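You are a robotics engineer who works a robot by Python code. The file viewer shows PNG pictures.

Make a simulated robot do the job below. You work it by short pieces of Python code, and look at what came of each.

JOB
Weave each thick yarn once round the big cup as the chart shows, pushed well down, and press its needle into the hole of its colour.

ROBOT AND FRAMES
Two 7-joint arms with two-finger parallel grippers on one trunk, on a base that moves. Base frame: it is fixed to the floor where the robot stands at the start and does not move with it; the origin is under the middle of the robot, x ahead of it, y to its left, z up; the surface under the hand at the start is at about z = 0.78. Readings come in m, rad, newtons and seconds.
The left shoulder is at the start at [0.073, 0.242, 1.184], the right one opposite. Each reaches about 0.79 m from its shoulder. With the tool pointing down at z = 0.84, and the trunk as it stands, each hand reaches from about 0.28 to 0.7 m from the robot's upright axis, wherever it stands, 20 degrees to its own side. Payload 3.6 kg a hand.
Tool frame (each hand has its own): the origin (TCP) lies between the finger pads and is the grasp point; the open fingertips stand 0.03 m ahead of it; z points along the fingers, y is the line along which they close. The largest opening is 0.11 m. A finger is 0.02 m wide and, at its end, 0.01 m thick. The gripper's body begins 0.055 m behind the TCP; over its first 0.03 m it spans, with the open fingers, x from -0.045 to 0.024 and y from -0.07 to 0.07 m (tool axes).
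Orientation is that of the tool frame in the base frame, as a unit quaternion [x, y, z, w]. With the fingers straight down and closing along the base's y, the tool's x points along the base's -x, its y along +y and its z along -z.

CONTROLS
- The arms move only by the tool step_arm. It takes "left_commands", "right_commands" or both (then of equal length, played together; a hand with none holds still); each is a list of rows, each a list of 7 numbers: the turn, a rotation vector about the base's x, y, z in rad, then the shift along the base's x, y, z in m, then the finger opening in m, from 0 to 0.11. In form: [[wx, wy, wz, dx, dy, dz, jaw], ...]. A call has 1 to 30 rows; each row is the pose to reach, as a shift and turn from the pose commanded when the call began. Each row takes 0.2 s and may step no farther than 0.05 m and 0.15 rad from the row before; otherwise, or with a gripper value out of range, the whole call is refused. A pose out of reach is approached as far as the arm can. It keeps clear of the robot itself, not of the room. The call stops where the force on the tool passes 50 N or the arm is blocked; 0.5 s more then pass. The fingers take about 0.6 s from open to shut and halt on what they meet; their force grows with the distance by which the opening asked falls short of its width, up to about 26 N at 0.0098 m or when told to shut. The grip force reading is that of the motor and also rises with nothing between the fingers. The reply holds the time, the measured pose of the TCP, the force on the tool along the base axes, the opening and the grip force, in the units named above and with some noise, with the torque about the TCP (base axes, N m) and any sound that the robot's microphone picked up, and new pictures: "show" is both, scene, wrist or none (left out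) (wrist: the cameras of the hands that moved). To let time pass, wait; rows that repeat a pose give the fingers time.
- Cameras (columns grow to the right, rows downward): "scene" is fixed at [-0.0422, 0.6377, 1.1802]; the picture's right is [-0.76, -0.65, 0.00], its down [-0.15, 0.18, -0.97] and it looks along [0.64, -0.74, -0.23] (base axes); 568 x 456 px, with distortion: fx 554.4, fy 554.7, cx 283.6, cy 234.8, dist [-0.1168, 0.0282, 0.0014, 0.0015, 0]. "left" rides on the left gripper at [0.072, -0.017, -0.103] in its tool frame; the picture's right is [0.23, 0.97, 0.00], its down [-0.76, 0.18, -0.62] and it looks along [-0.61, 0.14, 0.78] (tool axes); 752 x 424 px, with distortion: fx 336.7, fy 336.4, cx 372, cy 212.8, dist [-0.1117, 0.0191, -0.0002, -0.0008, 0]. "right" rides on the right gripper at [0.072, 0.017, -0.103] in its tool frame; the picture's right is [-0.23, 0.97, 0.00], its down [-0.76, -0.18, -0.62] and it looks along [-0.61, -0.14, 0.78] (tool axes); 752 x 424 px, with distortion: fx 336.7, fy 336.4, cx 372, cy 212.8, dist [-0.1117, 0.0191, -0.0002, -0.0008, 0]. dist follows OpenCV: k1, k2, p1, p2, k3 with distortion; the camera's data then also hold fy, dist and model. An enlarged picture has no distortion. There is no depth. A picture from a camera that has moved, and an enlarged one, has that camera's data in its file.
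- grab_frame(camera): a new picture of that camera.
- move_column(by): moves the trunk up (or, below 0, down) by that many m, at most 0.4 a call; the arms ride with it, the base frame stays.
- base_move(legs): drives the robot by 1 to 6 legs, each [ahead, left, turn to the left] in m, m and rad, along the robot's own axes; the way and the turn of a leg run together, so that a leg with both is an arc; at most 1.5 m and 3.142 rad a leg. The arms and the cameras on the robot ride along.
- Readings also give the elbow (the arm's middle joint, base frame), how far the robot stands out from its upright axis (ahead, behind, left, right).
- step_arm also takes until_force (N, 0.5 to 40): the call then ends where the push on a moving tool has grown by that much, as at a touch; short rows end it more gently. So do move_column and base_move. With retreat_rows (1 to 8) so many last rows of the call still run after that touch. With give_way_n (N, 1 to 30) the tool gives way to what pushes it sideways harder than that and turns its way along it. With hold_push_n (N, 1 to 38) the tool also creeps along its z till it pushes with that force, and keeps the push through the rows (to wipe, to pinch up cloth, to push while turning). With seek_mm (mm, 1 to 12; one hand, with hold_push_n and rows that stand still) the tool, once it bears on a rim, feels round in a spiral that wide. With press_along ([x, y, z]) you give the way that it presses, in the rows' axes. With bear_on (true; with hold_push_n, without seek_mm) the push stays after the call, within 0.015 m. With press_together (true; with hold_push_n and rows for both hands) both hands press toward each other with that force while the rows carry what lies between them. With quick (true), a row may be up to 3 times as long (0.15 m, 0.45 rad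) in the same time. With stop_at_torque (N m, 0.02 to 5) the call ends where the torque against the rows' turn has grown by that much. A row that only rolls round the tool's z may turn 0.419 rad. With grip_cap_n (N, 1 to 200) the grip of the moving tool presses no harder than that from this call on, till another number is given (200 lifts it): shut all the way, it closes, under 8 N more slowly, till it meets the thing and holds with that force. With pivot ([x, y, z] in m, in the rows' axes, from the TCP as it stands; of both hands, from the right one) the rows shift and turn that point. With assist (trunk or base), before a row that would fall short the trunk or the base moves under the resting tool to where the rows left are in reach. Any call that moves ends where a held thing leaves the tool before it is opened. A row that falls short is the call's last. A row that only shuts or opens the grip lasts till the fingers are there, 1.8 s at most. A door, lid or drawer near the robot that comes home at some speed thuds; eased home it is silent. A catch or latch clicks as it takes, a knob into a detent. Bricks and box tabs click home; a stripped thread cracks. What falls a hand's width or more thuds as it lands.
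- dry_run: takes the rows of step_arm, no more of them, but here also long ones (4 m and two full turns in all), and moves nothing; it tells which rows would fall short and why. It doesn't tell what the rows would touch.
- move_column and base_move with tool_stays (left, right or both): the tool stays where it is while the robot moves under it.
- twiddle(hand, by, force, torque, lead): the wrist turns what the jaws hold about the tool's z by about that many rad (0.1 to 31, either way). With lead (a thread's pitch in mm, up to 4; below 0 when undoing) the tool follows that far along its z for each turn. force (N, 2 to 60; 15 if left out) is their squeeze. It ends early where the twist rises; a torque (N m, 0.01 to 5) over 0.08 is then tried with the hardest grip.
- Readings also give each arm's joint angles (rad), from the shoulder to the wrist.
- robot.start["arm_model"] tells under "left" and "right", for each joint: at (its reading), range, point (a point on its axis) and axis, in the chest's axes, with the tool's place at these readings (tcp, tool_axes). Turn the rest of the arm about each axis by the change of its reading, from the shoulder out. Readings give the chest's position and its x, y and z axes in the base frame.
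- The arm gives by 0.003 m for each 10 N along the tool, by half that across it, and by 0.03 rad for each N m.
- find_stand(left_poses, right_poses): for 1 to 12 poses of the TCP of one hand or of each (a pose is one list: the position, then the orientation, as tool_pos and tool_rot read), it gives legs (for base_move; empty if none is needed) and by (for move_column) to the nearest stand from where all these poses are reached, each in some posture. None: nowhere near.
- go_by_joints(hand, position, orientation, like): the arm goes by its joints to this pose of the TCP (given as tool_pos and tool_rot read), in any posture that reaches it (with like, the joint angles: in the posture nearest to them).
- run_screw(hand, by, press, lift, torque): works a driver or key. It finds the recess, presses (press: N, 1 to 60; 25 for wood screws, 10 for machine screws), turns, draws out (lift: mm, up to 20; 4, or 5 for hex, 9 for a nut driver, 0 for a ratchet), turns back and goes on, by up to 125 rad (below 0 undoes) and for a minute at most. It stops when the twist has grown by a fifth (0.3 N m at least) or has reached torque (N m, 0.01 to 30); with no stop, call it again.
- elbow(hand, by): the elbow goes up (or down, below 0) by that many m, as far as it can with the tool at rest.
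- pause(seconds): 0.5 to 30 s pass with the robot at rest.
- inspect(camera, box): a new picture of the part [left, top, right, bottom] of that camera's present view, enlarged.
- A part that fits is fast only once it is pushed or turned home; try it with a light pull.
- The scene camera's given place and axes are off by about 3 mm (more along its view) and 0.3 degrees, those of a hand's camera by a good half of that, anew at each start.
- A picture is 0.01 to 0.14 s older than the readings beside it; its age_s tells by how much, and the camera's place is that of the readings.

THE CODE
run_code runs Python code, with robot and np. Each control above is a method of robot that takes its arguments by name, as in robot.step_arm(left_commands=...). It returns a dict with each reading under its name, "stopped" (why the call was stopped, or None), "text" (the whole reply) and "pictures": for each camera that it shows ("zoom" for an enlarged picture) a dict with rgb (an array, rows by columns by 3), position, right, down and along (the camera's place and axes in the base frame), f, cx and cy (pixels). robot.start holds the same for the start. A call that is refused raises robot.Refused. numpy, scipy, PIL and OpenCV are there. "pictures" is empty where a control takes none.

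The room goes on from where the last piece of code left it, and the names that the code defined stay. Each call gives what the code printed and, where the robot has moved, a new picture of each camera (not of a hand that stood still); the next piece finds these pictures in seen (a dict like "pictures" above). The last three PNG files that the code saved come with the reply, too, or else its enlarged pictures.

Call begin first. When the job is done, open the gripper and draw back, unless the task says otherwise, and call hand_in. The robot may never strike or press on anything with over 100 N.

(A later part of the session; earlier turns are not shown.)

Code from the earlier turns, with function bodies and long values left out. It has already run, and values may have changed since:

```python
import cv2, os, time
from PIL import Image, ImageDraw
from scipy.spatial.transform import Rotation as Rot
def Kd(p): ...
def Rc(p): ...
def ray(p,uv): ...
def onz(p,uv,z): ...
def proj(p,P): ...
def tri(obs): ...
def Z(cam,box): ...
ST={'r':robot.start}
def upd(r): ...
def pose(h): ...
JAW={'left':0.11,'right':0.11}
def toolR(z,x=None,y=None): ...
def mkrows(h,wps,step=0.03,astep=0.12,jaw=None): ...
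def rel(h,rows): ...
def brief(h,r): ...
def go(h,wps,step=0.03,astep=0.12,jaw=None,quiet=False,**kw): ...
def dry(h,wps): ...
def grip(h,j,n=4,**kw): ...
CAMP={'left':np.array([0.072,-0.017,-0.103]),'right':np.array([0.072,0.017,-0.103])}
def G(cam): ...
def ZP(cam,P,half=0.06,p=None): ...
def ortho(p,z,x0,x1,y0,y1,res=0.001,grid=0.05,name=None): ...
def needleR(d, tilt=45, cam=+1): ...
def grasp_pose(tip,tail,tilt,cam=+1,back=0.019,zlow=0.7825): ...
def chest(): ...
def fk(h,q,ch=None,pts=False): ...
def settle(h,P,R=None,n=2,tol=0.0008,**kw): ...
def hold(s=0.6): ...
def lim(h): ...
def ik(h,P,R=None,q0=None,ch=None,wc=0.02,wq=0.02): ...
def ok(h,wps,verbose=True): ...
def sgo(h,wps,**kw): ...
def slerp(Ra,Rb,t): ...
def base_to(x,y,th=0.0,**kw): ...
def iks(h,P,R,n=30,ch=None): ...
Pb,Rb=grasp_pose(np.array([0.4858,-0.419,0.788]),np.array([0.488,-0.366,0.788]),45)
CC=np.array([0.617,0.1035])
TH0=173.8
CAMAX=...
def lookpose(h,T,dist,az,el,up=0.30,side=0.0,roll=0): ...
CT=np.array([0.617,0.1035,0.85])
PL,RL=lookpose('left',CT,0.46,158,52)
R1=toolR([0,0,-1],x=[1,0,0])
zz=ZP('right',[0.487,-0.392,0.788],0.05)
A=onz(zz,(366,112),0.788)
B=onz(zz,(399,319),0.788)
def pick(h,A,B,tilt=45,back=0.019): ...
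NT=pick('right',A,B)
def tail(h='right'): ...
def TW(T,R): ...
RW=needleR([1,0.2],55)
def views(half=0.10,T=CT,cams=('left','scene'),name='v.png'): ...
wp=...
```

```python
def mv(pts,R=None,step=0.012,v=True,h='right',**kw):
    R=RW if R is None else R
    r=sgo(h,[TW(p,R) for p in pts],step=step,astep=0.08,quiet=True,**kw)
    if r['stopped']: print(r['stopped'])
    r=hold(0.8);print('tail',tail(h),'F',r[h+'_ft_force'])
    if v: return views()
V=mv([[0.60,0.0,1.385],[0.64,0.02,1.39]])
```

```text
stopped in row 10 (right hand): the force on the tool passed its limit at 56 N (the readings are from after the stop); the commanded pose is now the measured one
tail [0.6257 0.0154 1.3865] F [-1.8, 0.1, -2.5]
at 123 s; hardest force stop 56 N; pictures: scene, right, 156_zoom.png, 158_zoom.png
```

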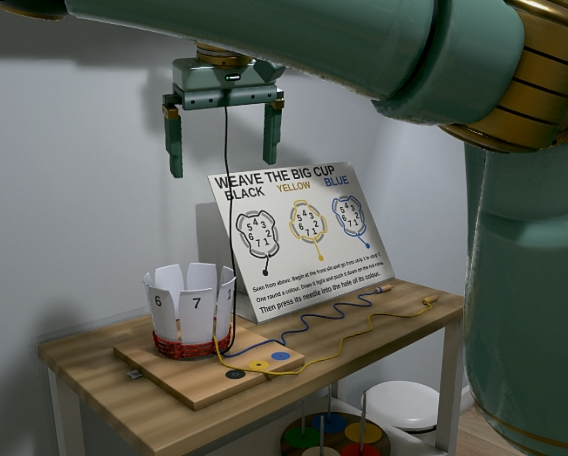

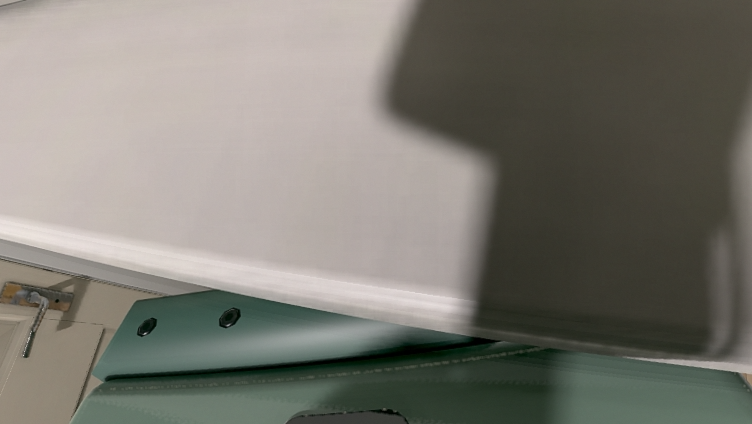

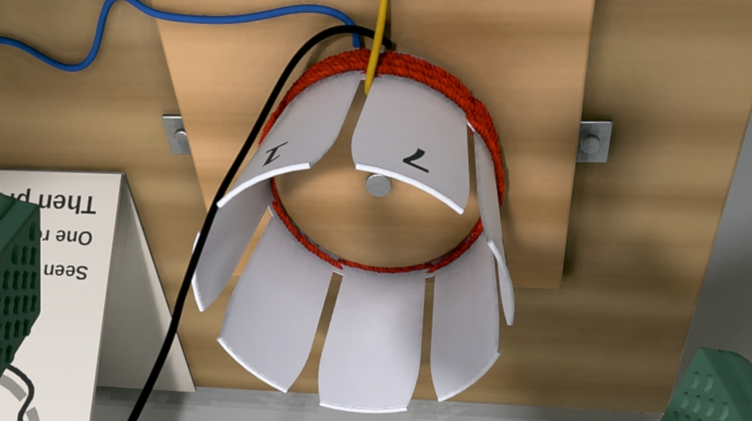

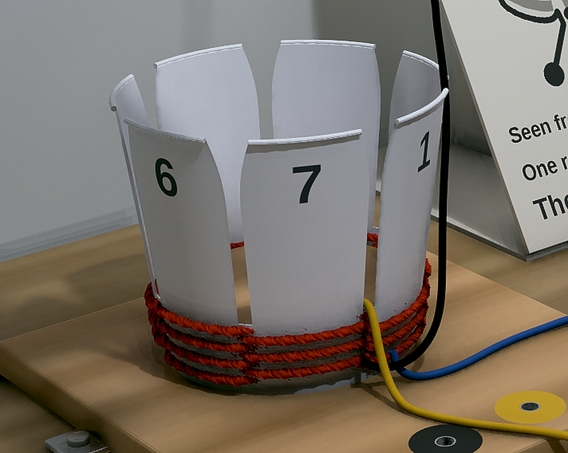

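```python
print(ST['r']['text'])
p,R=pose('right'); pc=p+R.apply(CAMP['right']); print('cam',pc,'tcp',p)
r=go('right',[(p+[-0.03,-0.01,-0.012],R),(p+[-0.07,-0.03,-0.03],R)],step=0.01,until_force=8)
hold()
```

```text
t: 122.9
left_tool_pos: [0.4477, 0.178, 1.132]
left_tool_rot: [0.196, 0.969, -0.068, 0.132]
left_ft_force: [0.1, 0.4, 1.2]
left_mean force: [0.18, 0.02, 0.2]
left_moment: [0.03, 0.0, -0.02]
left_opening: 0.11
left_gripper_force: 0.3
left_joint angles: [2.084, 0.965, -1.623, 2.203, 2.248, -1.681, 1.367]
left_elbow: [0.2867, 0.4758, 1.2796]
right_tool_pos: [0.6252, 0.0145, 1.407]
right_tool_rot: [0.858, 0.074, 0.506, -0.053]
right_ft_force: [-1.8, 0.1, -2.5]
right_mean force: [-3.23, -0.02, -3.03]
right_moment: [0.17, -0.31, -0.19]
right_opening: 0.0125
right_gripper_force: 25.9
right_joint angles: [2.396, 0.138, -1.602, 1.251, -2.238, 1.459, 0.634]
right_elbow: [0.3353, -0.263, 1.4083]
trunk travel left (down, up): [-0.322, 0.441]
robot x, y, heading: [0.0364, -0.0048, 0.001]
stands out: [0.626, 0.289, 0.545, 0.319]
chest position: [0.0789, -0.0058, 1.2093]
chest axes: [[0.9917, -0.0028, -0.1284], [0.0028, 1.0, -0.0002], [0.1284, -0.0002, 0.9917]]
stops so far: 1, the hardest at 56 N
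cam [ 0.574  -0.014   1.5195] tcp [0.6252 0.0145 1.407 ]
right t 127.3 pos [ 0.5545 -0.0155  1.3778] F [0.6, -0.4, 0.1] open 0.0125 grip 26.4 stop: None
at 128 s; pictures: scene, right
```

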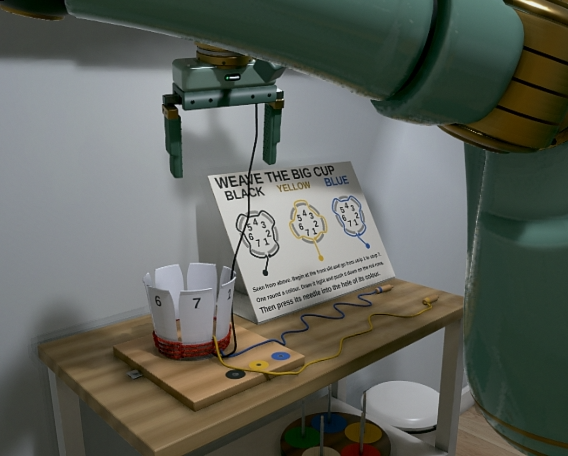

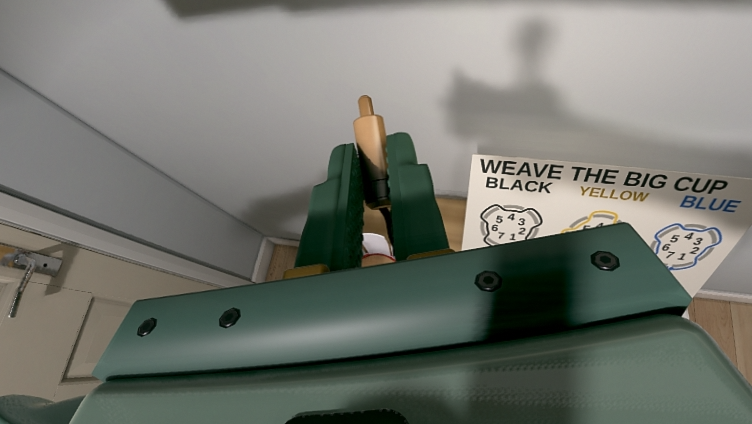

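```python
RU=toolR([1,0,-0.25],x=[0,0,-1])
sgo('left',[([0.42,0.28,1.15],toolR([1,0,-1],x=[0,0,-1])),([0.46,0.33,1.2],RU)]);hold()
u1=G('left');Image.fromarray(u1['rgb']).save('u1.png')
sgo('left',[([0.55,0.22,1.10],RU)]);hold()
u2=G('left')
print(u1['position'],u2['position'])
```

```text
left hand would fall short: row 2, 3, 4 (row 2: joint 4 at its end (1 is at the shoulder); short by 0.035 m and 0.209 rad; the last pose is in reach with the trunk moved by -0.15 m; with assist the robot looks for a place from which the rows are in reach)
Traceback (most recent call last):
  File "code32", line 3, in <module>
    sgo('left',[([0.42,0.28,1.15],toolR([1,0,-1],x=[0,0,-1])),([0.46,0.33,1.2],RU)]);hold()
    ~~~^^^^^^^^^^^^^^^^^^^^^^^^^^^^^^^^^^^^^^^^^^^^^^^^^^^^^^^^^^^^^^^^^^^^^^^^^^^^^
  File "code17", line 22, in sgo
    if not ok(h,wps): raise RuntimeError('not in reach')
                      ^^^^^^^^^^^^^^^^^^^^^^^^^^^^^^^^^^
RuntimeError: not in reach
at 128 s; pictures: scene
```

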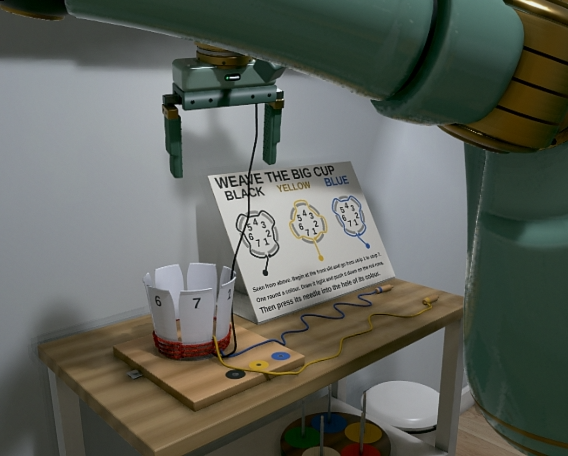

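```python
RU=toolR([1,-0.25,-0.2],x=[0,0,-1])
sgo('left',[([0.50,0.30,1.13],toolR([1,0,-1],x=[0,0,-1])),([0.58,0.36,1.13],RU)],until_force=10);hold()
u1=G('left');Image.fromarray(u1['rgb']).save('u1.png')
sgo('left',[([0.64,0.25,1.20],RU)],until_force=10);hold()
u2=G('left')
print(u1['position'],u2['position'])
```

```text
left t 138.4 pos [0.5814 0.3586 1.1321] F [0.1, -0.2, 0.9] open 0.11 grip 0.1 stop: None
left t 145.0 pos [0.6382 0.2494 1.1983] F [0.4, -0.3, -0.8] open 0.11 grip 0.0 stop: None
[0.4652 0.3698 1.0801] [0.5219 0.2623 1.148 ]
at 146 s; pictures: scene, left, u1.png
```

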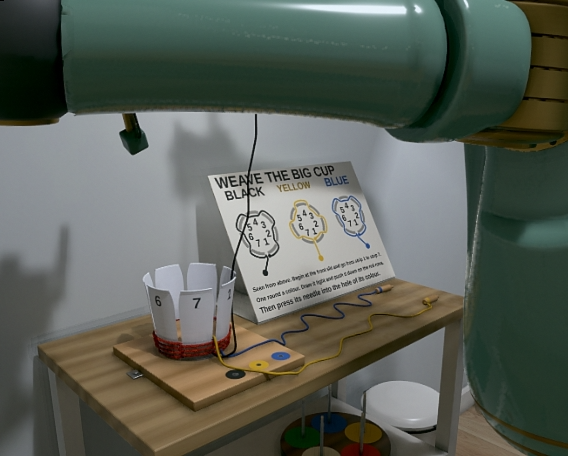

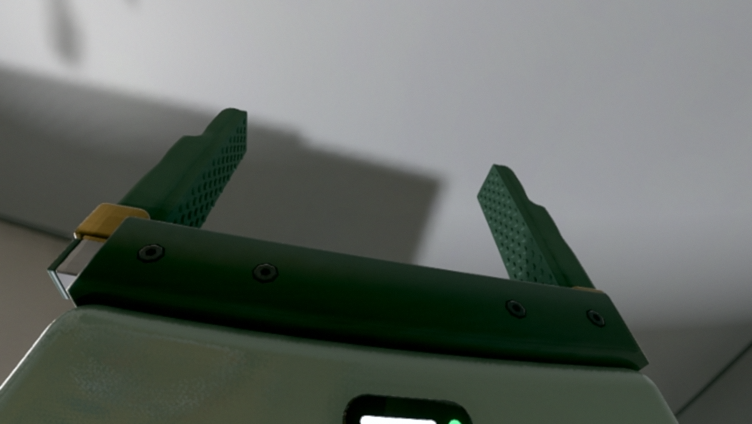

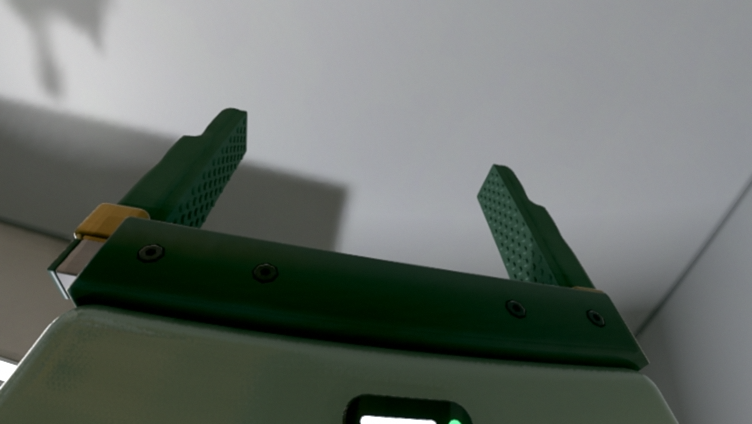

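```python
RU=toolR([1,-0.2,0.55],x=[0,0,-1])
sgo('left',[([0.62,0.36,1.24],RU)]);hold()
u1=G('left');Image.fromarray(u1['rgb'][::-1,::-1]).save('u1.png')
sgo('left',[([0.60,0.25,1.17],RU)]);hold()
u2=G('left');Image.fromarray(u2['rgb'][::-1,::-1]).save('u2.png')
print(u1['position'],u2['position'])
```

```text
left t 147.3 pos [0.6214 0.3601 1.2382] F [0.2, 0.0, 0.5] open 0.11 grip 0.0 stop: None
left t 149.3 pos [0.6    0.2492 1.1709] F [0.3, -0.2, 0.1] open 0.11 grip 0.1 stop: None
[0.5607 0.3563 1.1263] [0.5399 0.2446 1.0577]
at 150 s; pictures: scene, left, u1.png, u2.png
```

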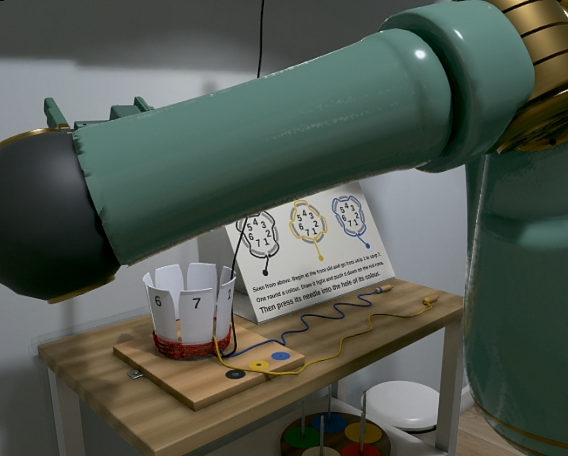

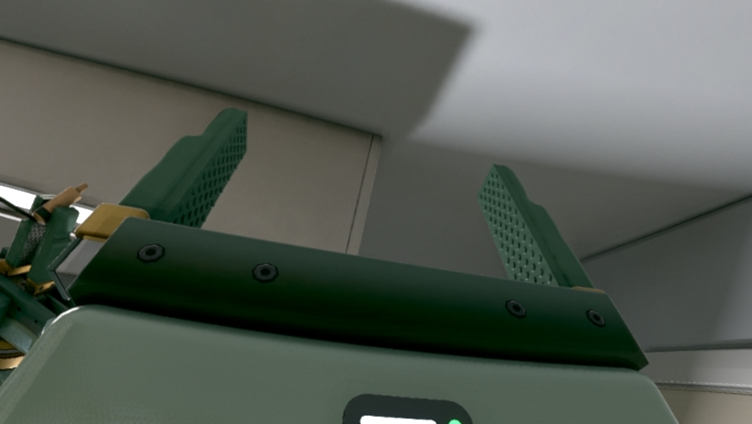

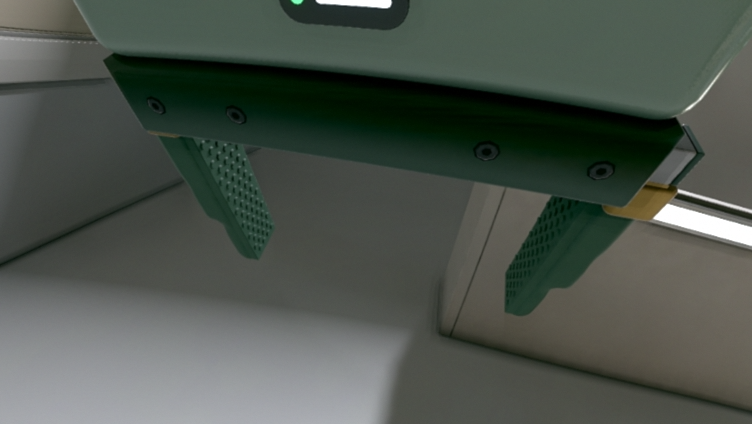

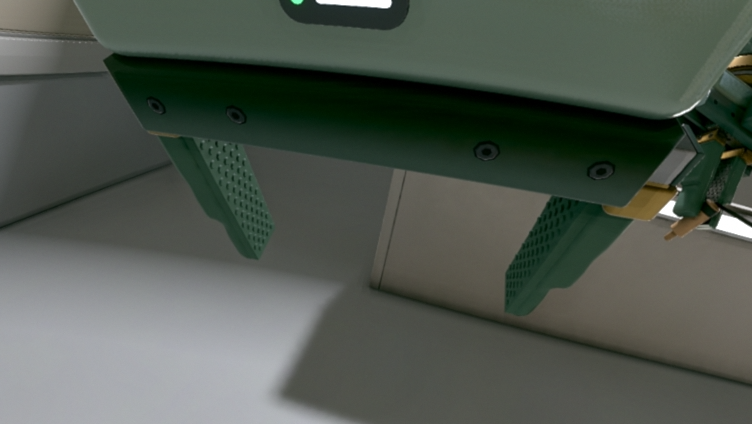

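```python
f=lambda u,v:(751-u,423-v)
X,e=tri([(u1,f(440,334)),(u2,f(371,288))]);print('back-left corner',X,e)
for p,uv in [(u1,f(751,412)),(u2,f(751,385)),(u1,f(476,183)),(u2,f(394,170))]: print(onz(p,uv,X[2]))
for p,uv in [(u1,f(751,243)),(u1,f(751,212)),(u1,f(670,203)),(u2,f(751,238)),(u2,f(751,209))]: print('light',onz(p,uv,X[2]-0.008))
sgo('left',[([0.56,0.30,1.15],toolR([1,-0.1,-0.6],x=[0,0,-1])),(PL,RL)]);hold()
print(sorted(os.listdir('pics'))[60:80])
```

```text
back-left corner [0.8764 0.2439 1.493 ] [0.0001, 0.0001]
[ 0.824  -0.2176  1.493 ]
[ 0.803  -0.3933  1.493 ]
[0.6588 0.2881 1.493 ]
[0.6788 0.2709 1.493 ]
light [ 0.6069 -0.0187  1.485 ]
light [0.5772 0.006  1.485 ]
light [0.601  0.0912 1.485 ]
light [ 0.5893 -0.1981  1.485 ]
light [ 0.5564 -0.1709  1.485 ]
left t 154.2 pos [0.4497 0.1788 1.1346] F [-0.2, 0.3, -0.3] open 0.11 grip 0.1 stop: None
['023_scene.json', '023_scene.png', '029_right.json', '029_right.png', '030_zoom.json', '030_zoom.png', '031_left.json', '031_left.png', '031_right.json', '031_right.png', '031_scene.json', '031_scene.png', '032_scene.json', '032_scene.png', '033_zoom.json', '033_zoom.png', '036_scene.json', '036_scene.png', '037_left.json', '037_left.png']
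at 155 s; pictures: scene, left
```

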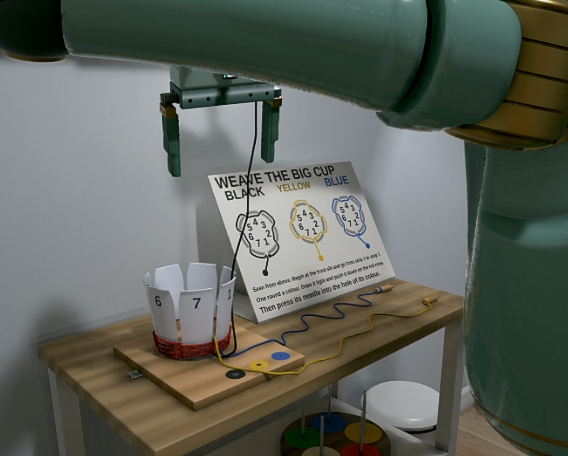

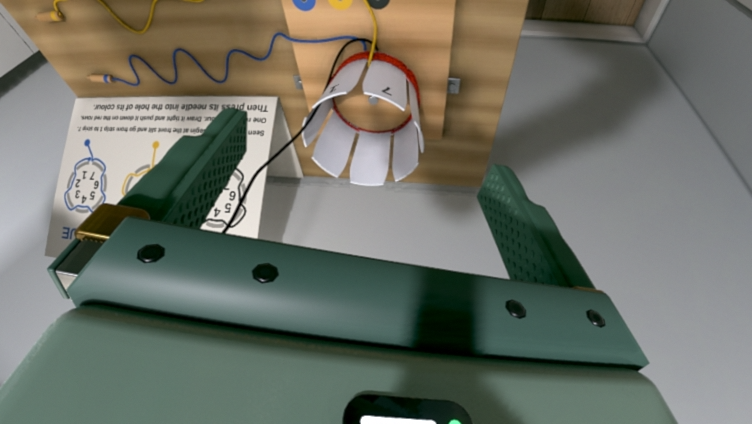

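```python
def handpts(h):
    pts=[([x,y,z],0.004) for x in (-0.045,0.024) for y in (-0.072,0,0.072) for z in (-0.055,-0.12)]
    pts+=[([0,y,0.03],0.012) for y in (-JAW[h]/2-0.005,JAW[h]/2+0.005)]
    pts+=[(list(CAMP[h]),0.028),(list(CAMP[h]+[0.005,0,-0.03]),0.028),([0,0,-0.16],0.05),([0,0,-0.22],0.06)]
    if h=='right' and NT is not None: pts.append((list(NT[0]),0.005))
    return np.array([p for p,_ in pts],float),np.array([r for _,r in pts])
def clear(h,p,R):
    L,r=handpts(h);W=p+R.apply(L);u=W[:,0]-0.114*W[:,1];y=W[:,1];z=W[:,2]
    cup=np.linalg.norm(np.maximum(0,np.stack([0.57-u,1.465-z,y-0.29],1)),axis=1)-r
    wall=0.848-u-r
    dch=np.maximum.reduce([((0.63-u)*0.26+(z-0.78)*0.14)/0.295,z-1.045,y+0.06,-0.50-y])-r
    return {'cupboard':cup.min(),'wall':wall.min(),'chart':dch.min()}
def safe(h,wps,m=0.015):
    w={}
    for p,R,j in mkrows(h,wps,0.02,0.1):
        for k,v in clear(h,p,R).items(): w[k]=min(w.get(k,9),v)
    bad={k:round(float(v),3) for k,v in w.items() if v<m}
    if bad: print('TOO NEAR',bad)
    return not bad
def sgo(h,wps,m=0.015,**kw):
    if not safe(h,wps,m): raise RuntimeError('too near')
    if not ok(h,wps): raise RuntimeError('not in reach')
    return go(h,wps,**kw)
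print(clear('right',np.array([0.6252,0.0145,1.407]),RW), clear('right',*pose('right')))
RW2=needleR([1,0.55],115)
T=tail();print(T)
for R_ in (RW2,needleR([1,0.55],100)):
    print(ok('right',[TW(T+[0,0,-0.01],RW),TW(T+[0,0,-0.01],R_),TW([0.68,0.03,1.38],R_),TW([0.74,-0.02,1.3],R_),TW([0.65,-0.25,1.2],R_)]),clear('right',*TW([0.68,0.03,1.39],R_)))
```

```text
{'cupboard': np.float64(-0.028), 'wall': np.float64(0.1713103842713618), 'chart': np.float64(0.3327927069094687)} {'cupboard': np.float64(0.0329110990598285), 'wall': np.float64(0.23739444695856726), 'chart': np.float64(0.30656212068587596)}
[ 0.5552 -0.0147  1.3577]
right hand would fall short: row 7, 8, 9, 10 (row 7: joint 5 at its end (1 is at the shoulder); short by 0.004 m and 0.279 rad; another posture of the arm reaches the last pose; with assist the robot looks for a place from which the rows are in reach)
False {'cupboard': np.float64(0.07072471785043667), 'wall': np.float64(0.1258013457205479), 'chart': np.float64(0.21513855076142321)}
right hand would fall short: row 7, 8, 9, 10, 11 (row 7: joint 5, 7 at its end (1 is at the shoulder); short by 0.004 m and 0.192 rad; another posture of the arm reaches the last pose; with assist the robot looks for a place from which the rows are in reach)
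False {'cupboard': np.float64(0.055404892187538524), 'wall': np.float64(0.1309795347081829), 'chart': np.float64(0.24781041681728835)}
at 155 s; pictures: scene
```

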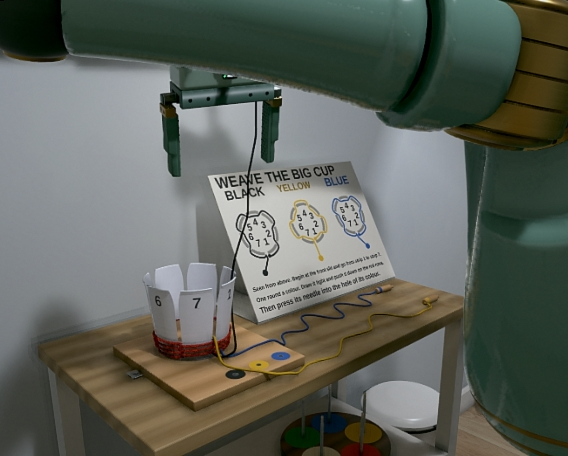

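```python
def HR(head,tilt): return needleR([np.cos(np.radians(head)),np.sin(np.radians(head))],tilt)
for head in (-25,-10,5,20):
  for tilt in (90,105):
    R_=HR(head,tilt)
    print(head,tilt,[ok('right',[TW(T+[0,0,-0.01],R_)]+[TW(p,R_) for p in ps],False) for ps in ([],[[0.68,0.03,1.38]],[[0.68,0.03,1.38],[0.74,-0.02,1.3]],[[0.68,0.03,1.38],[0.74,-0.02,1.3],[0.65,-0.25,1.2]],[[0.62,0.15,1.35]])],round(clear('right',*TW([0.68,0.03,1.39],R_))['cupboard'],3))
```

```text
-25 90 [True, True, True, False, False] -0.021
-25 105 [True, True, True, False, False] 0.062
-10 90 [False, False, False, False, False] 0.019
-10 105 [True, True, False, False, False] 0.062
5 90 [True, True, True, False, True] -0.026
5 105 [False, False, False, False, False] 0.062
20 90 [True, True, False, False, True] -0.028
20 105 [False, False, False, False, False] 0.062
at 155 s; pictures: scene
```

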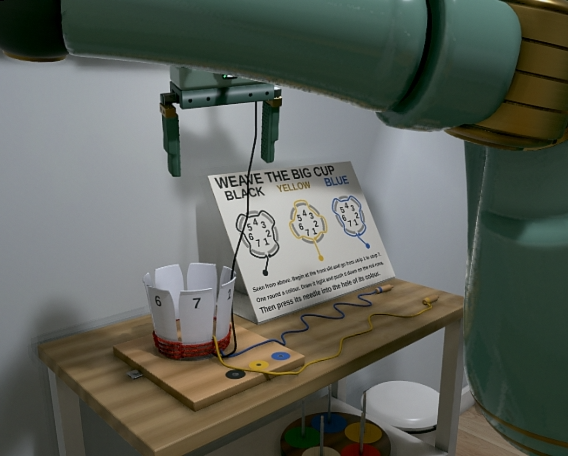

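```python
def HR(head,tilt,roll=0):
    d=np.array([np.cos(np.radians(head)),np.sin(np.radians(head)),0]);t=np.radians(tilt);up=np.array([0,0,1.])
    return toolR(d*np.sin(t)-up*np.cos(t),x=d*np.cos(t)+up*np.sin(t))*Rot.from_rotvec([0,0,np.radians(roll)])
for head in (-25,-10,5,25):
  for tilt in (100,115):
    R_=HR(head,tilt)
    print(head,tilt,[ok('right',[TW(T+[0,0,-0.01],R_)]+[TW(p,R_) for p in ps],False) for ps in ([],[[0.68,0.03,1.38]],[[0.68,0.03,1.38],[0.74,-0.02,1.3]],[[0.68,0.03,1.38],[0.74,-0.02,1.3],[0.65,-0.25,1.2]],[[0.62,0.15,1.35]])],round(clear('right',*TW([0.68,0.03,1.39],R_))['cupboard'],3))
```

```text
-25 100 [True, True, True, False, False] -0.006
-25 115 [True, False, False, False, False] 0.021
-10 100 [True, True, True, False, False] -0.005
-10 115 [True, True, False, False, False] 0.021
5 100 [True, True, False, False, False] -0.011
5 115 [False, False, False, False, False] 0.021
25 100 [False, False, False, False, False] -0.022
25 115 [False, False, False, False, False] 0.014
at 155 s; pictures: scene
```

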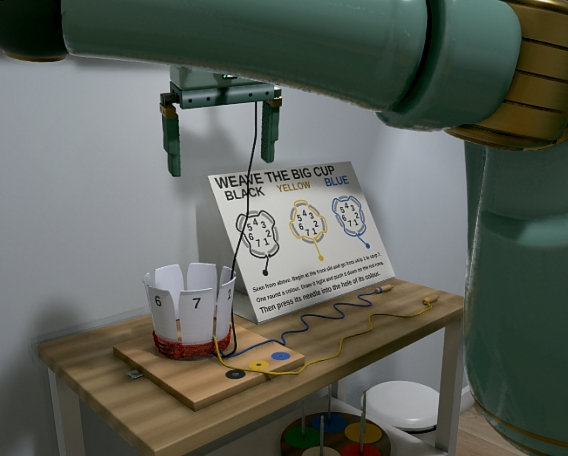

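```python
print(ST['r']['right_joint angles'])
for roll in (-90,90,-150,150):
 for head in (-15,20):
  for tilt in (65,80):
    R_=HR(head,tilt,roll)
    pre=[TW(T+[-0.03,0,-0.02],RW),TW(T+[-0.03,0,-0.02],HR(head,tilt,roll/2)),TW(T+[-0.03,0,-0.02],R_)]
    print(roll,head,tilt,[ok('right',pre+[TW(p,R_) for p in ps],False) for ps in ([],[[0.68,0.03,1.36]],[[0.68,0.03,1.36],[0.76,-0.02,1.3]],[[0.68,0.03,1.36],[0.74,-0.02,1.3],[0.65,-0.25,1.2]],[[0.62,0.15,1.35]])],[round(clear('right',*TW([x,0.03,1.36],R_))['cupboard'],3) for x in (0.62,0.68,0.75)])
```

```text
[2.454, 0.332, -1.602, 1.686, -2.29, 1.559, 0.824]
-90 -15 65 [True, True, True, True, False] [np.float64(0.008), np.float64(-0.004), np.float64(-0.031)]
-90 -15 80 [True, True, True, False, False] [np.float64(0.018), np.float64(0.007), np.float64(0.007)]
-90 20 65 [True, True, True, True, True] [np.float64(0.008), np.float64(-0.004), np.float64(-0.039)]
-90 20 80 [True, True, True, False, True] [np.float64(0.018), np.float64(0.007), np.float64(0.007)]
90 -15 65 [True, True, True, True, False] [np.float64(0.008), np.float64(-0.004), np.float64(-0.025)]
90 -15 80 [True, True, True, False, False] [np.float64(0.019), np.float64(0.009), np.float64(0.008)]
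90 20 65 [True, True, True, True, True] [np.float64(0.008), np.float64(-0.008), np.float64(-0.051)]
90 20 80 [True, True, True, True, True] [np.float64(0.019), np.float64(0.008), np.float64(0.008)]
-150 -15 65 [True, True, True, True, False] [np.float64(0.019), np.float64(-0.004), np.float64(-0.018)]
-150 -15 80 [True, True, True, False, False] [np.float64(0.031), np.float64(0.02), np.float64(0.019)]
-150 20 65 [True, True, True, True, True] [np.float64(0.02), np.float64(-0.004), np.float64(-0.03)]
-150 20 80 [True, True, True, False, True] [np.float64(0.038), np.float64(0.028), np.float64(0.019)]
150 -15 65 [False, False, False, False, False] [np.float64(0.019), np.float64(-0.004), np.float64(-0.015)]
150 -15 80 [False, False, False, False, False] [np.float64(0.034), np.float64(0.026), np.float64(0.02)]
150 20 65 [False, False, False, False, False] [np.float64(0.012), np.float64(-0.004), np.float64(-0.034)]
150 20 80 [False, False, False, False, False] [np.float64(0.031), np.float64(0.02), np.float64(0.02)]
at 155 s; pictures: scene
```

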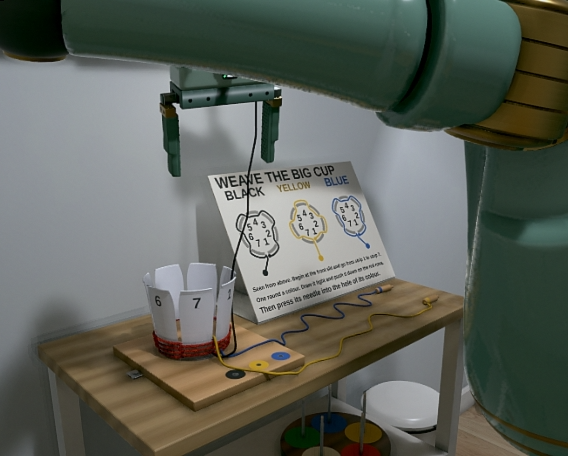

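```python
RW0=RW;RW=HR(20,72,-90)
T0=T+[-0.02,0,-0.025]
sgo('right',[TW(T0,RW0),TW(T0,HR(15,63,-45)),TW(T0,RW)],step=0.015,astep=0.08);hold()
print(ST['r']['right_joint angles'],ST['r']['right_elbow'])
V=mv([[0.58,0.0,1.335]])
```

```text
right t 160.1 pos [ 0.5209 -0.0025  1.3364] F [0.2, -0.3, 0.0] open 0.0125 grip 25.0 stop: None
[2.616, 0.394, -1.866, 2.04, -2.433, 1.199, -0.246] [0.2854, -0.3422, 1.4409]
tail [0.5794 0.0028 1.3348] F [-0.6, 0.2, 0.1]
at 163 s; pictures: scene, right, 360_zoom.png, 362_zoom.png
```

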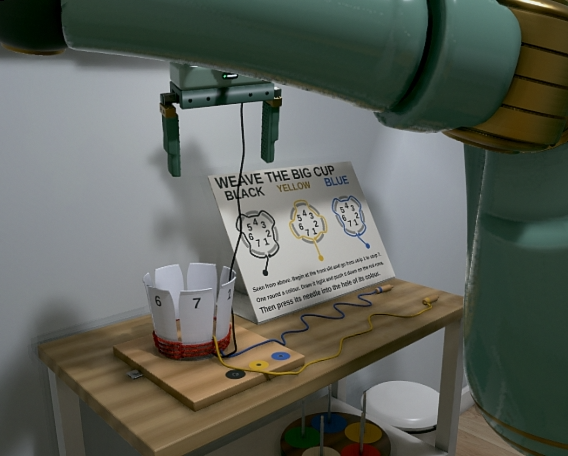

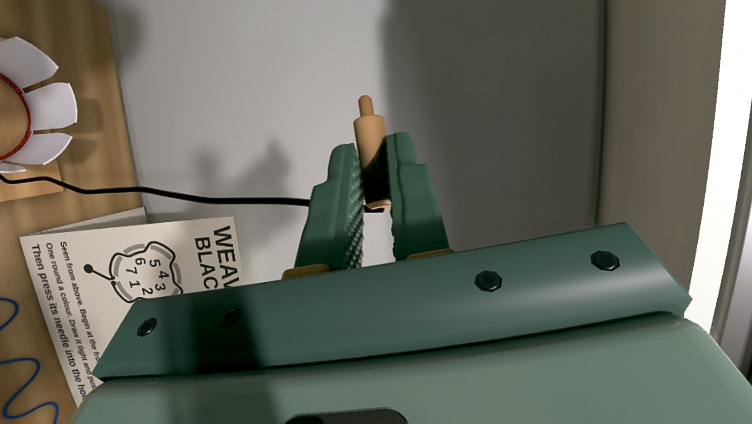

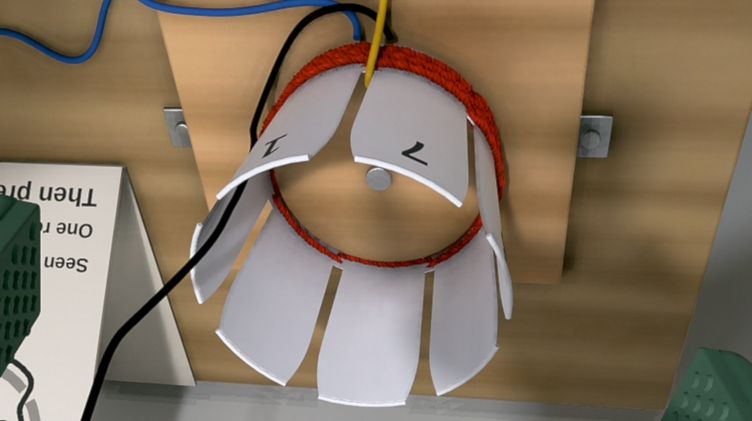

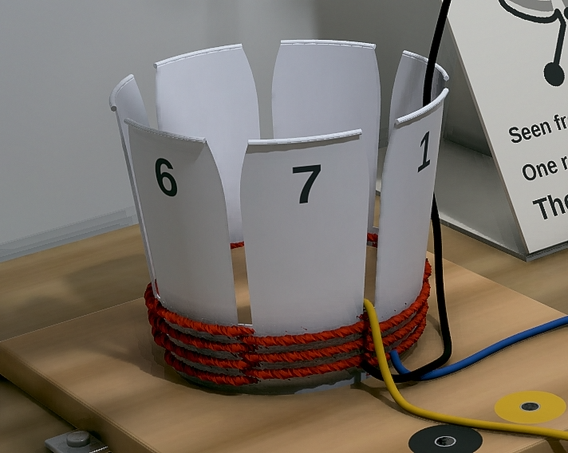

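```python
V=mv([[0.62,0.07,1.335],[0.72,0.06,1.33],[0.76,0.02,1.32]],until_force=3)
```

```text
tail [0.7605 0.0184 1.3198] F [-0.3, 0.1, 0.1]
at 174 s; pictures: scene, right, 368_zoom.png, 370_zoom.png
```

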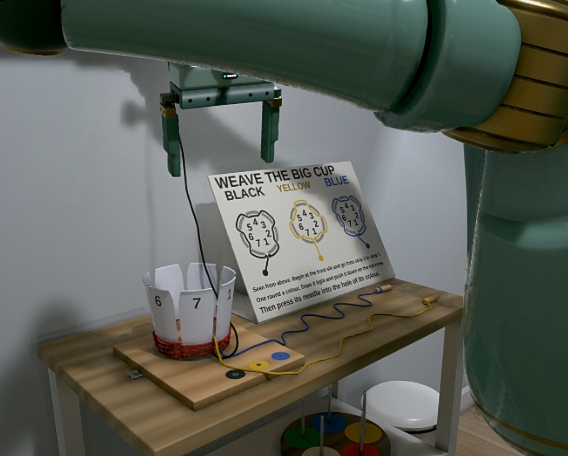

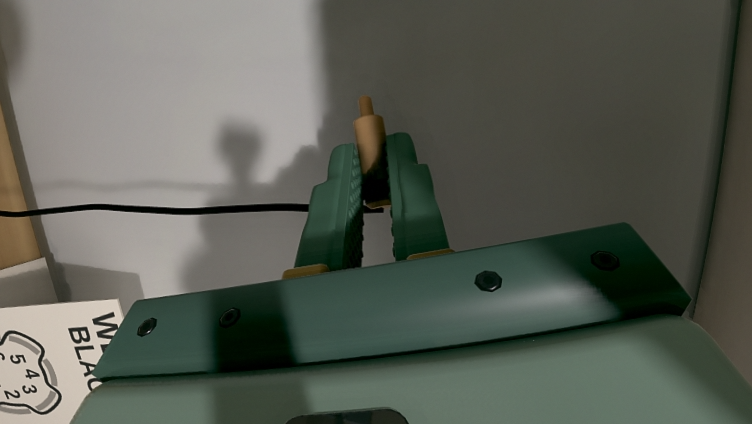

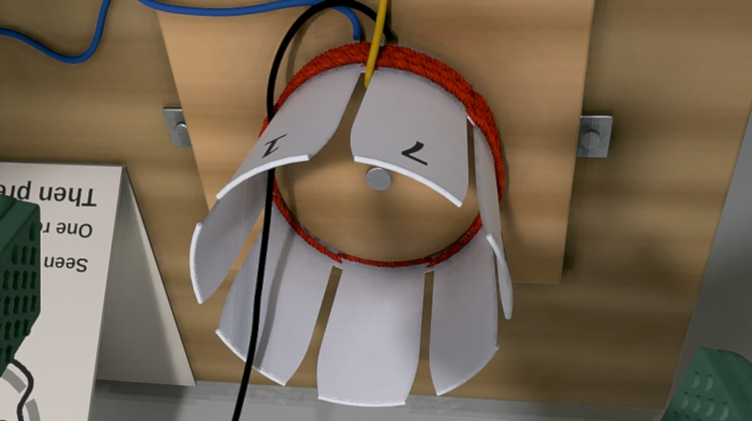

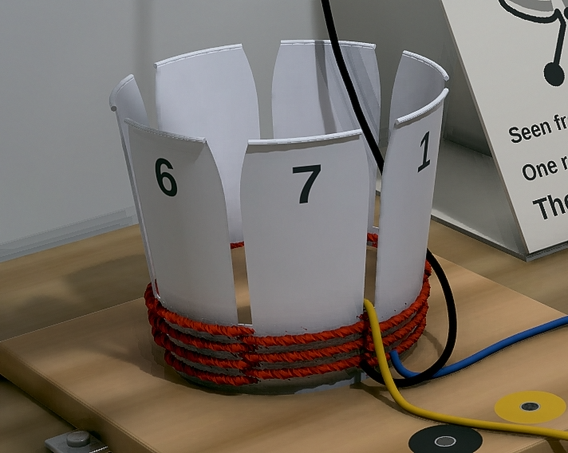

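```python
from scipy import ndimage as ndi
def cmask(rgb,col):
    hsv=cv2.cvtColor(np.ascontiguousarray(rgb),cv2.COLOR_RGB2HSV).astype(int);H,S_,Vv=hsv[...,0],hsv[...,1],hsv[...,2]
    if col=='blk': m=(Vv<32)
    elif col=='yel': m=(H>=19)&(H<=32)&(S_>175)&(Vv>50)
    else: m=(H>=100)&(H<=118)&(S_>130)&(Vv>35)
    return ndi.binary_opening(m,iterations=1)
def pol(P):
    d=np.array(P)[...,:2]-CC;return np.linalg.norm(d,axis=-1),((np.degrees(np.arctan2(d[...,1],d[...,0]))-TH0)%360)/(360/7)
def pp(s,r,z):
    a=np.radians(TH0+s*360/7);return np.array([CC[0]+r*np.cos(a),CC[1]+r*np.sin(a),z])
def track(V,col,zs=(0.87,0.89,0.914,0.935,0.955)):
    X,Y=np.meshgrid(np.arange(0.48,0.76,0.001),np.arange(-0.04,0.25,0.001),indexing='ij')
    ms={c:ndi.distance_transform_edt(cmask(p['rgb'],col)) for c,p in V.items()}
    for z in zs:
        P=np.stack([X.ravel(),Y.ravel(),np.full(X.size,z)],1);sc=np.ones(X.size)
        for c,p in V.items():
            Xc=(P-p['position'])@Rc(p).T;u=p['cx']+p['f']*Xc[:,0]/Xc[:,2];v=p['cy']+p['f']*Xc[:,1]/Xc[:,2]
            sc*=ndi.map_coordinates(ms[c],[v,u],order=0,cval=0)>0
        lab,n=ndi.label(sc.reshape(X.shape));out=[]
        for i in range(1,n+1):
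            m=lab==i
            if m.sum()>=4:
                q=np.array([X[m].mean(),Y[m].mean()]);r,s=pol(q);out.append('(%.3f,%.3f r%.3f s%.2f)'%(q[0],q[1],r,s))
        print('z%.3f'%z,' '.join(out))
track(V,'blk')
V=mv([[0.75,-0.06,1.31]],until_force=3);track(V,'blk')
```

```text
z0.870 (0.507,0.121 r0.112 s6.95) (0.620,0.048 r0.056 s1.92)
z0.890 (0.639,0.043 r0.064 s2.26)
z0.914 (0.656,0.039 r0.076 s2.48)
z0.935 
z0.955 
tail [ 0.7501 -0.0607  1.3091] F [-0.3, -1.1, -0.6]
z0.870 (0.506,0.121 r0.112 s6.95) (0.624,0.039 r0.065 s1.99)
z0.890 (0.641,0.032 r0.075 s2.24)
z0.914 (0.672,0.011 r0.108 s2.47) (0.695,-0.008 r0.136 s2.55)
z0.935 
z0.955
at 178 s; pictures: scene, right, 376_zoom.png, 378_zoom.png
```

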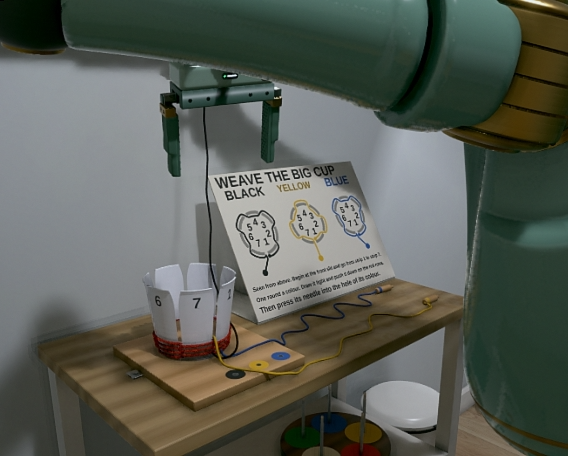

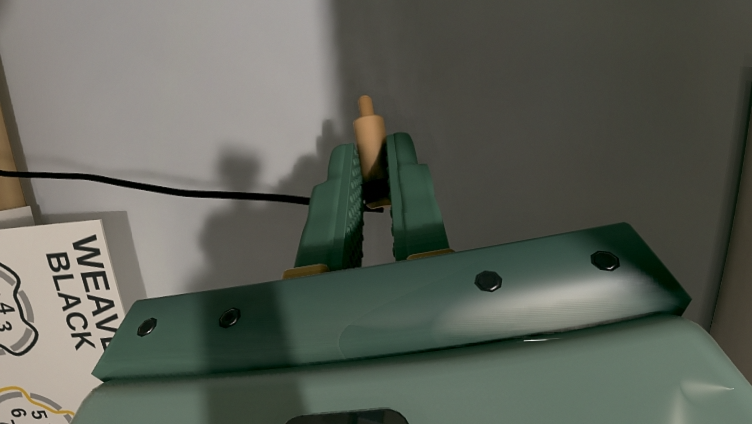

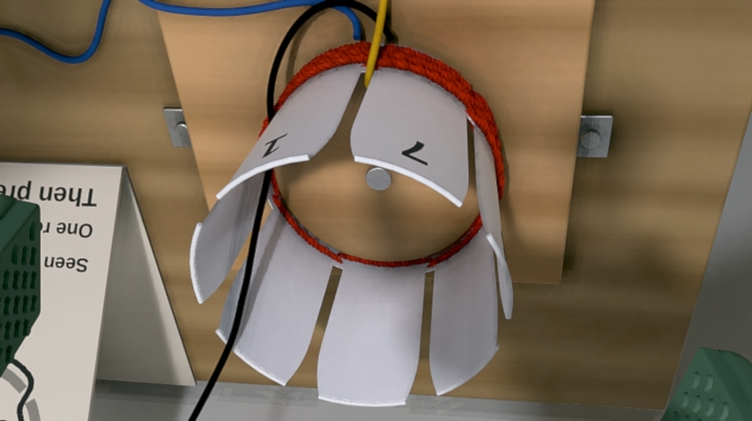

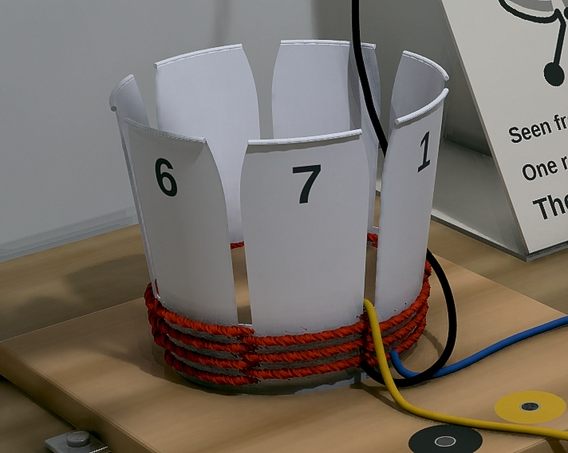

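```python
V=mv([[0.69,-0.13,1.31]],until_force=3)
```

```text
tail [ 0.6898 -0.1298  1.3103] F [0.7, -0.2, -0.2]
at 183 s; pictures: scene, right, 384_zoom.png, 386_zoom.png
```

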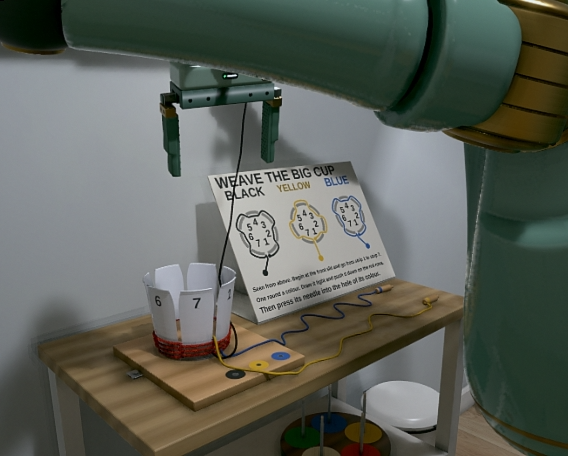

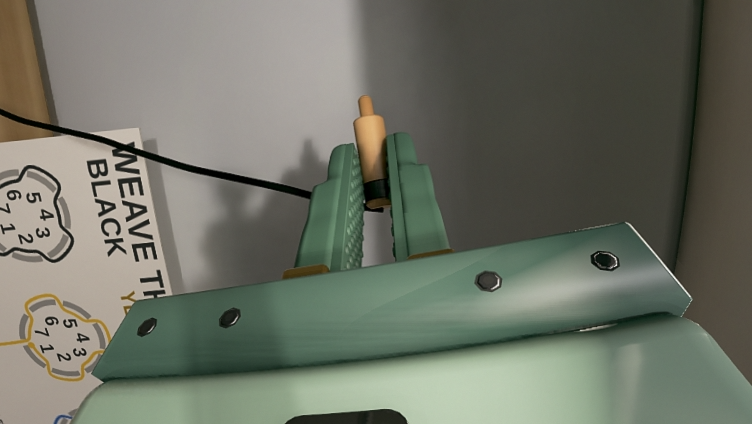

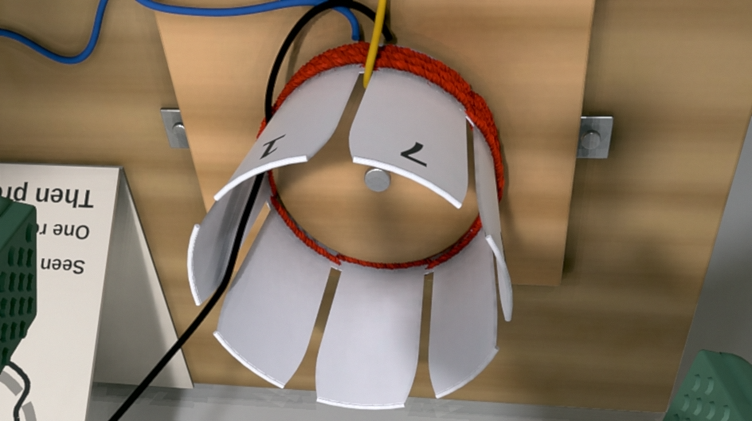

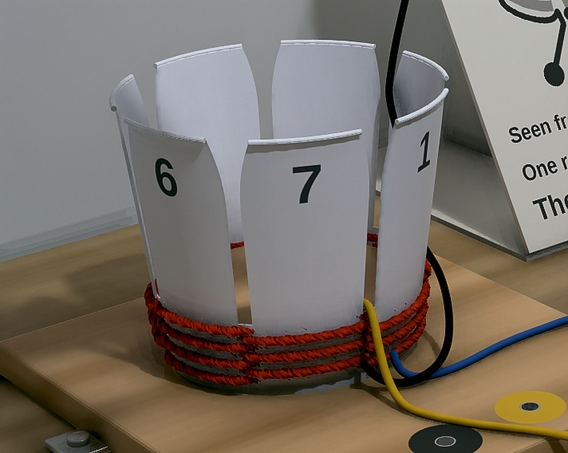

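```python
RLow=HR(0,35,-90)
wp=[TW([0.62,-0.20,1.26],RW),TW([0.57,-0.30,1.17],slerp(RW,RLow,0.4)),TW([0.53,-0.37,1.06],slerp(RW,RLow,0.8)),TW([0.51,-0.41,0.95],RLow),TW([0.50,-0.42,0.86],RLow)]
sgo('right',wp,step=0.015,astep=0.08);hold(0.8)
V=views()
```

```text
right t 192.7 pos [ 0.4925 -0.4028  0.8693] F [0.2, -0.2, -0.4] open 0.0125 grip 25.6 stop: None
at 194 s; pictures: scene, right, 393_zoom.png, 395_zoom.png
```

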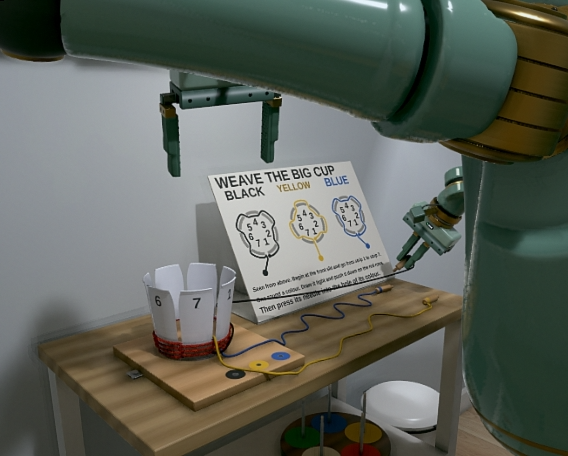

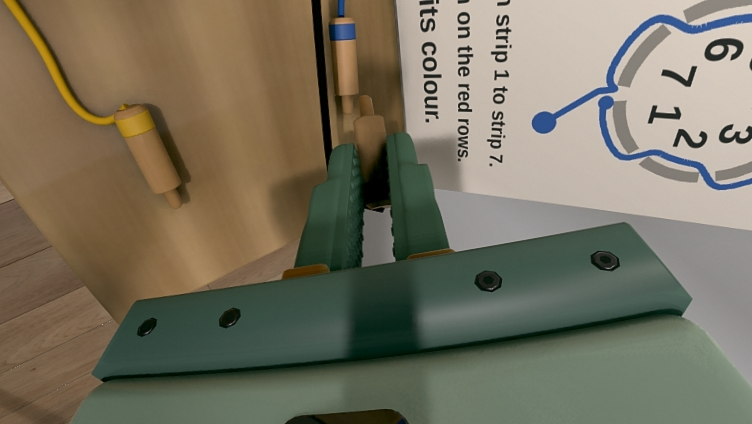

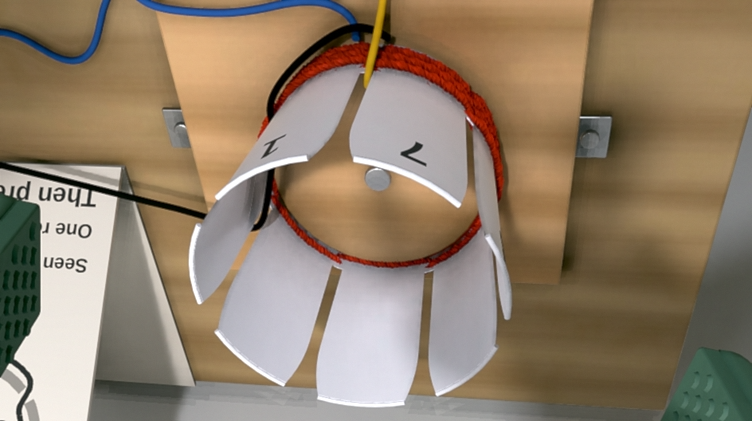

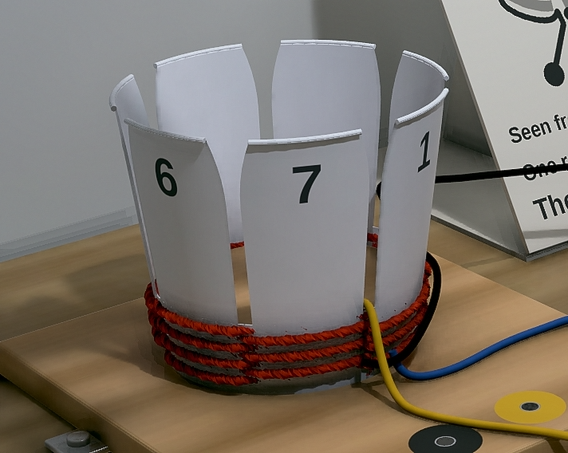

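```python
V=mv([[0.50,-0.42,0.835]],R=RLow,until_force=2,v=False)
V=mv([[0.492,-0.455,0.833]],R=RLow,step=0.002,until_force=2)
print(ST['r']['right_mean force'])
```

```text
tail [ 0.5009 -0.4212  0.8345] F [-0.3, 0.5, 0.6]
stopped in row 11 (right hand): the force on the tool changed by as much as was asked; the commanded pose now lies on the row's line, as far along as the tool got
tail [ 0.4956 -0.4361  0.8326] F [0.4, 1.4, 0.1]
[0.68, 1.98, 0.39]
at 199 s; pictures: scene, right, 404_zoom.png, 406_zoom.png
```

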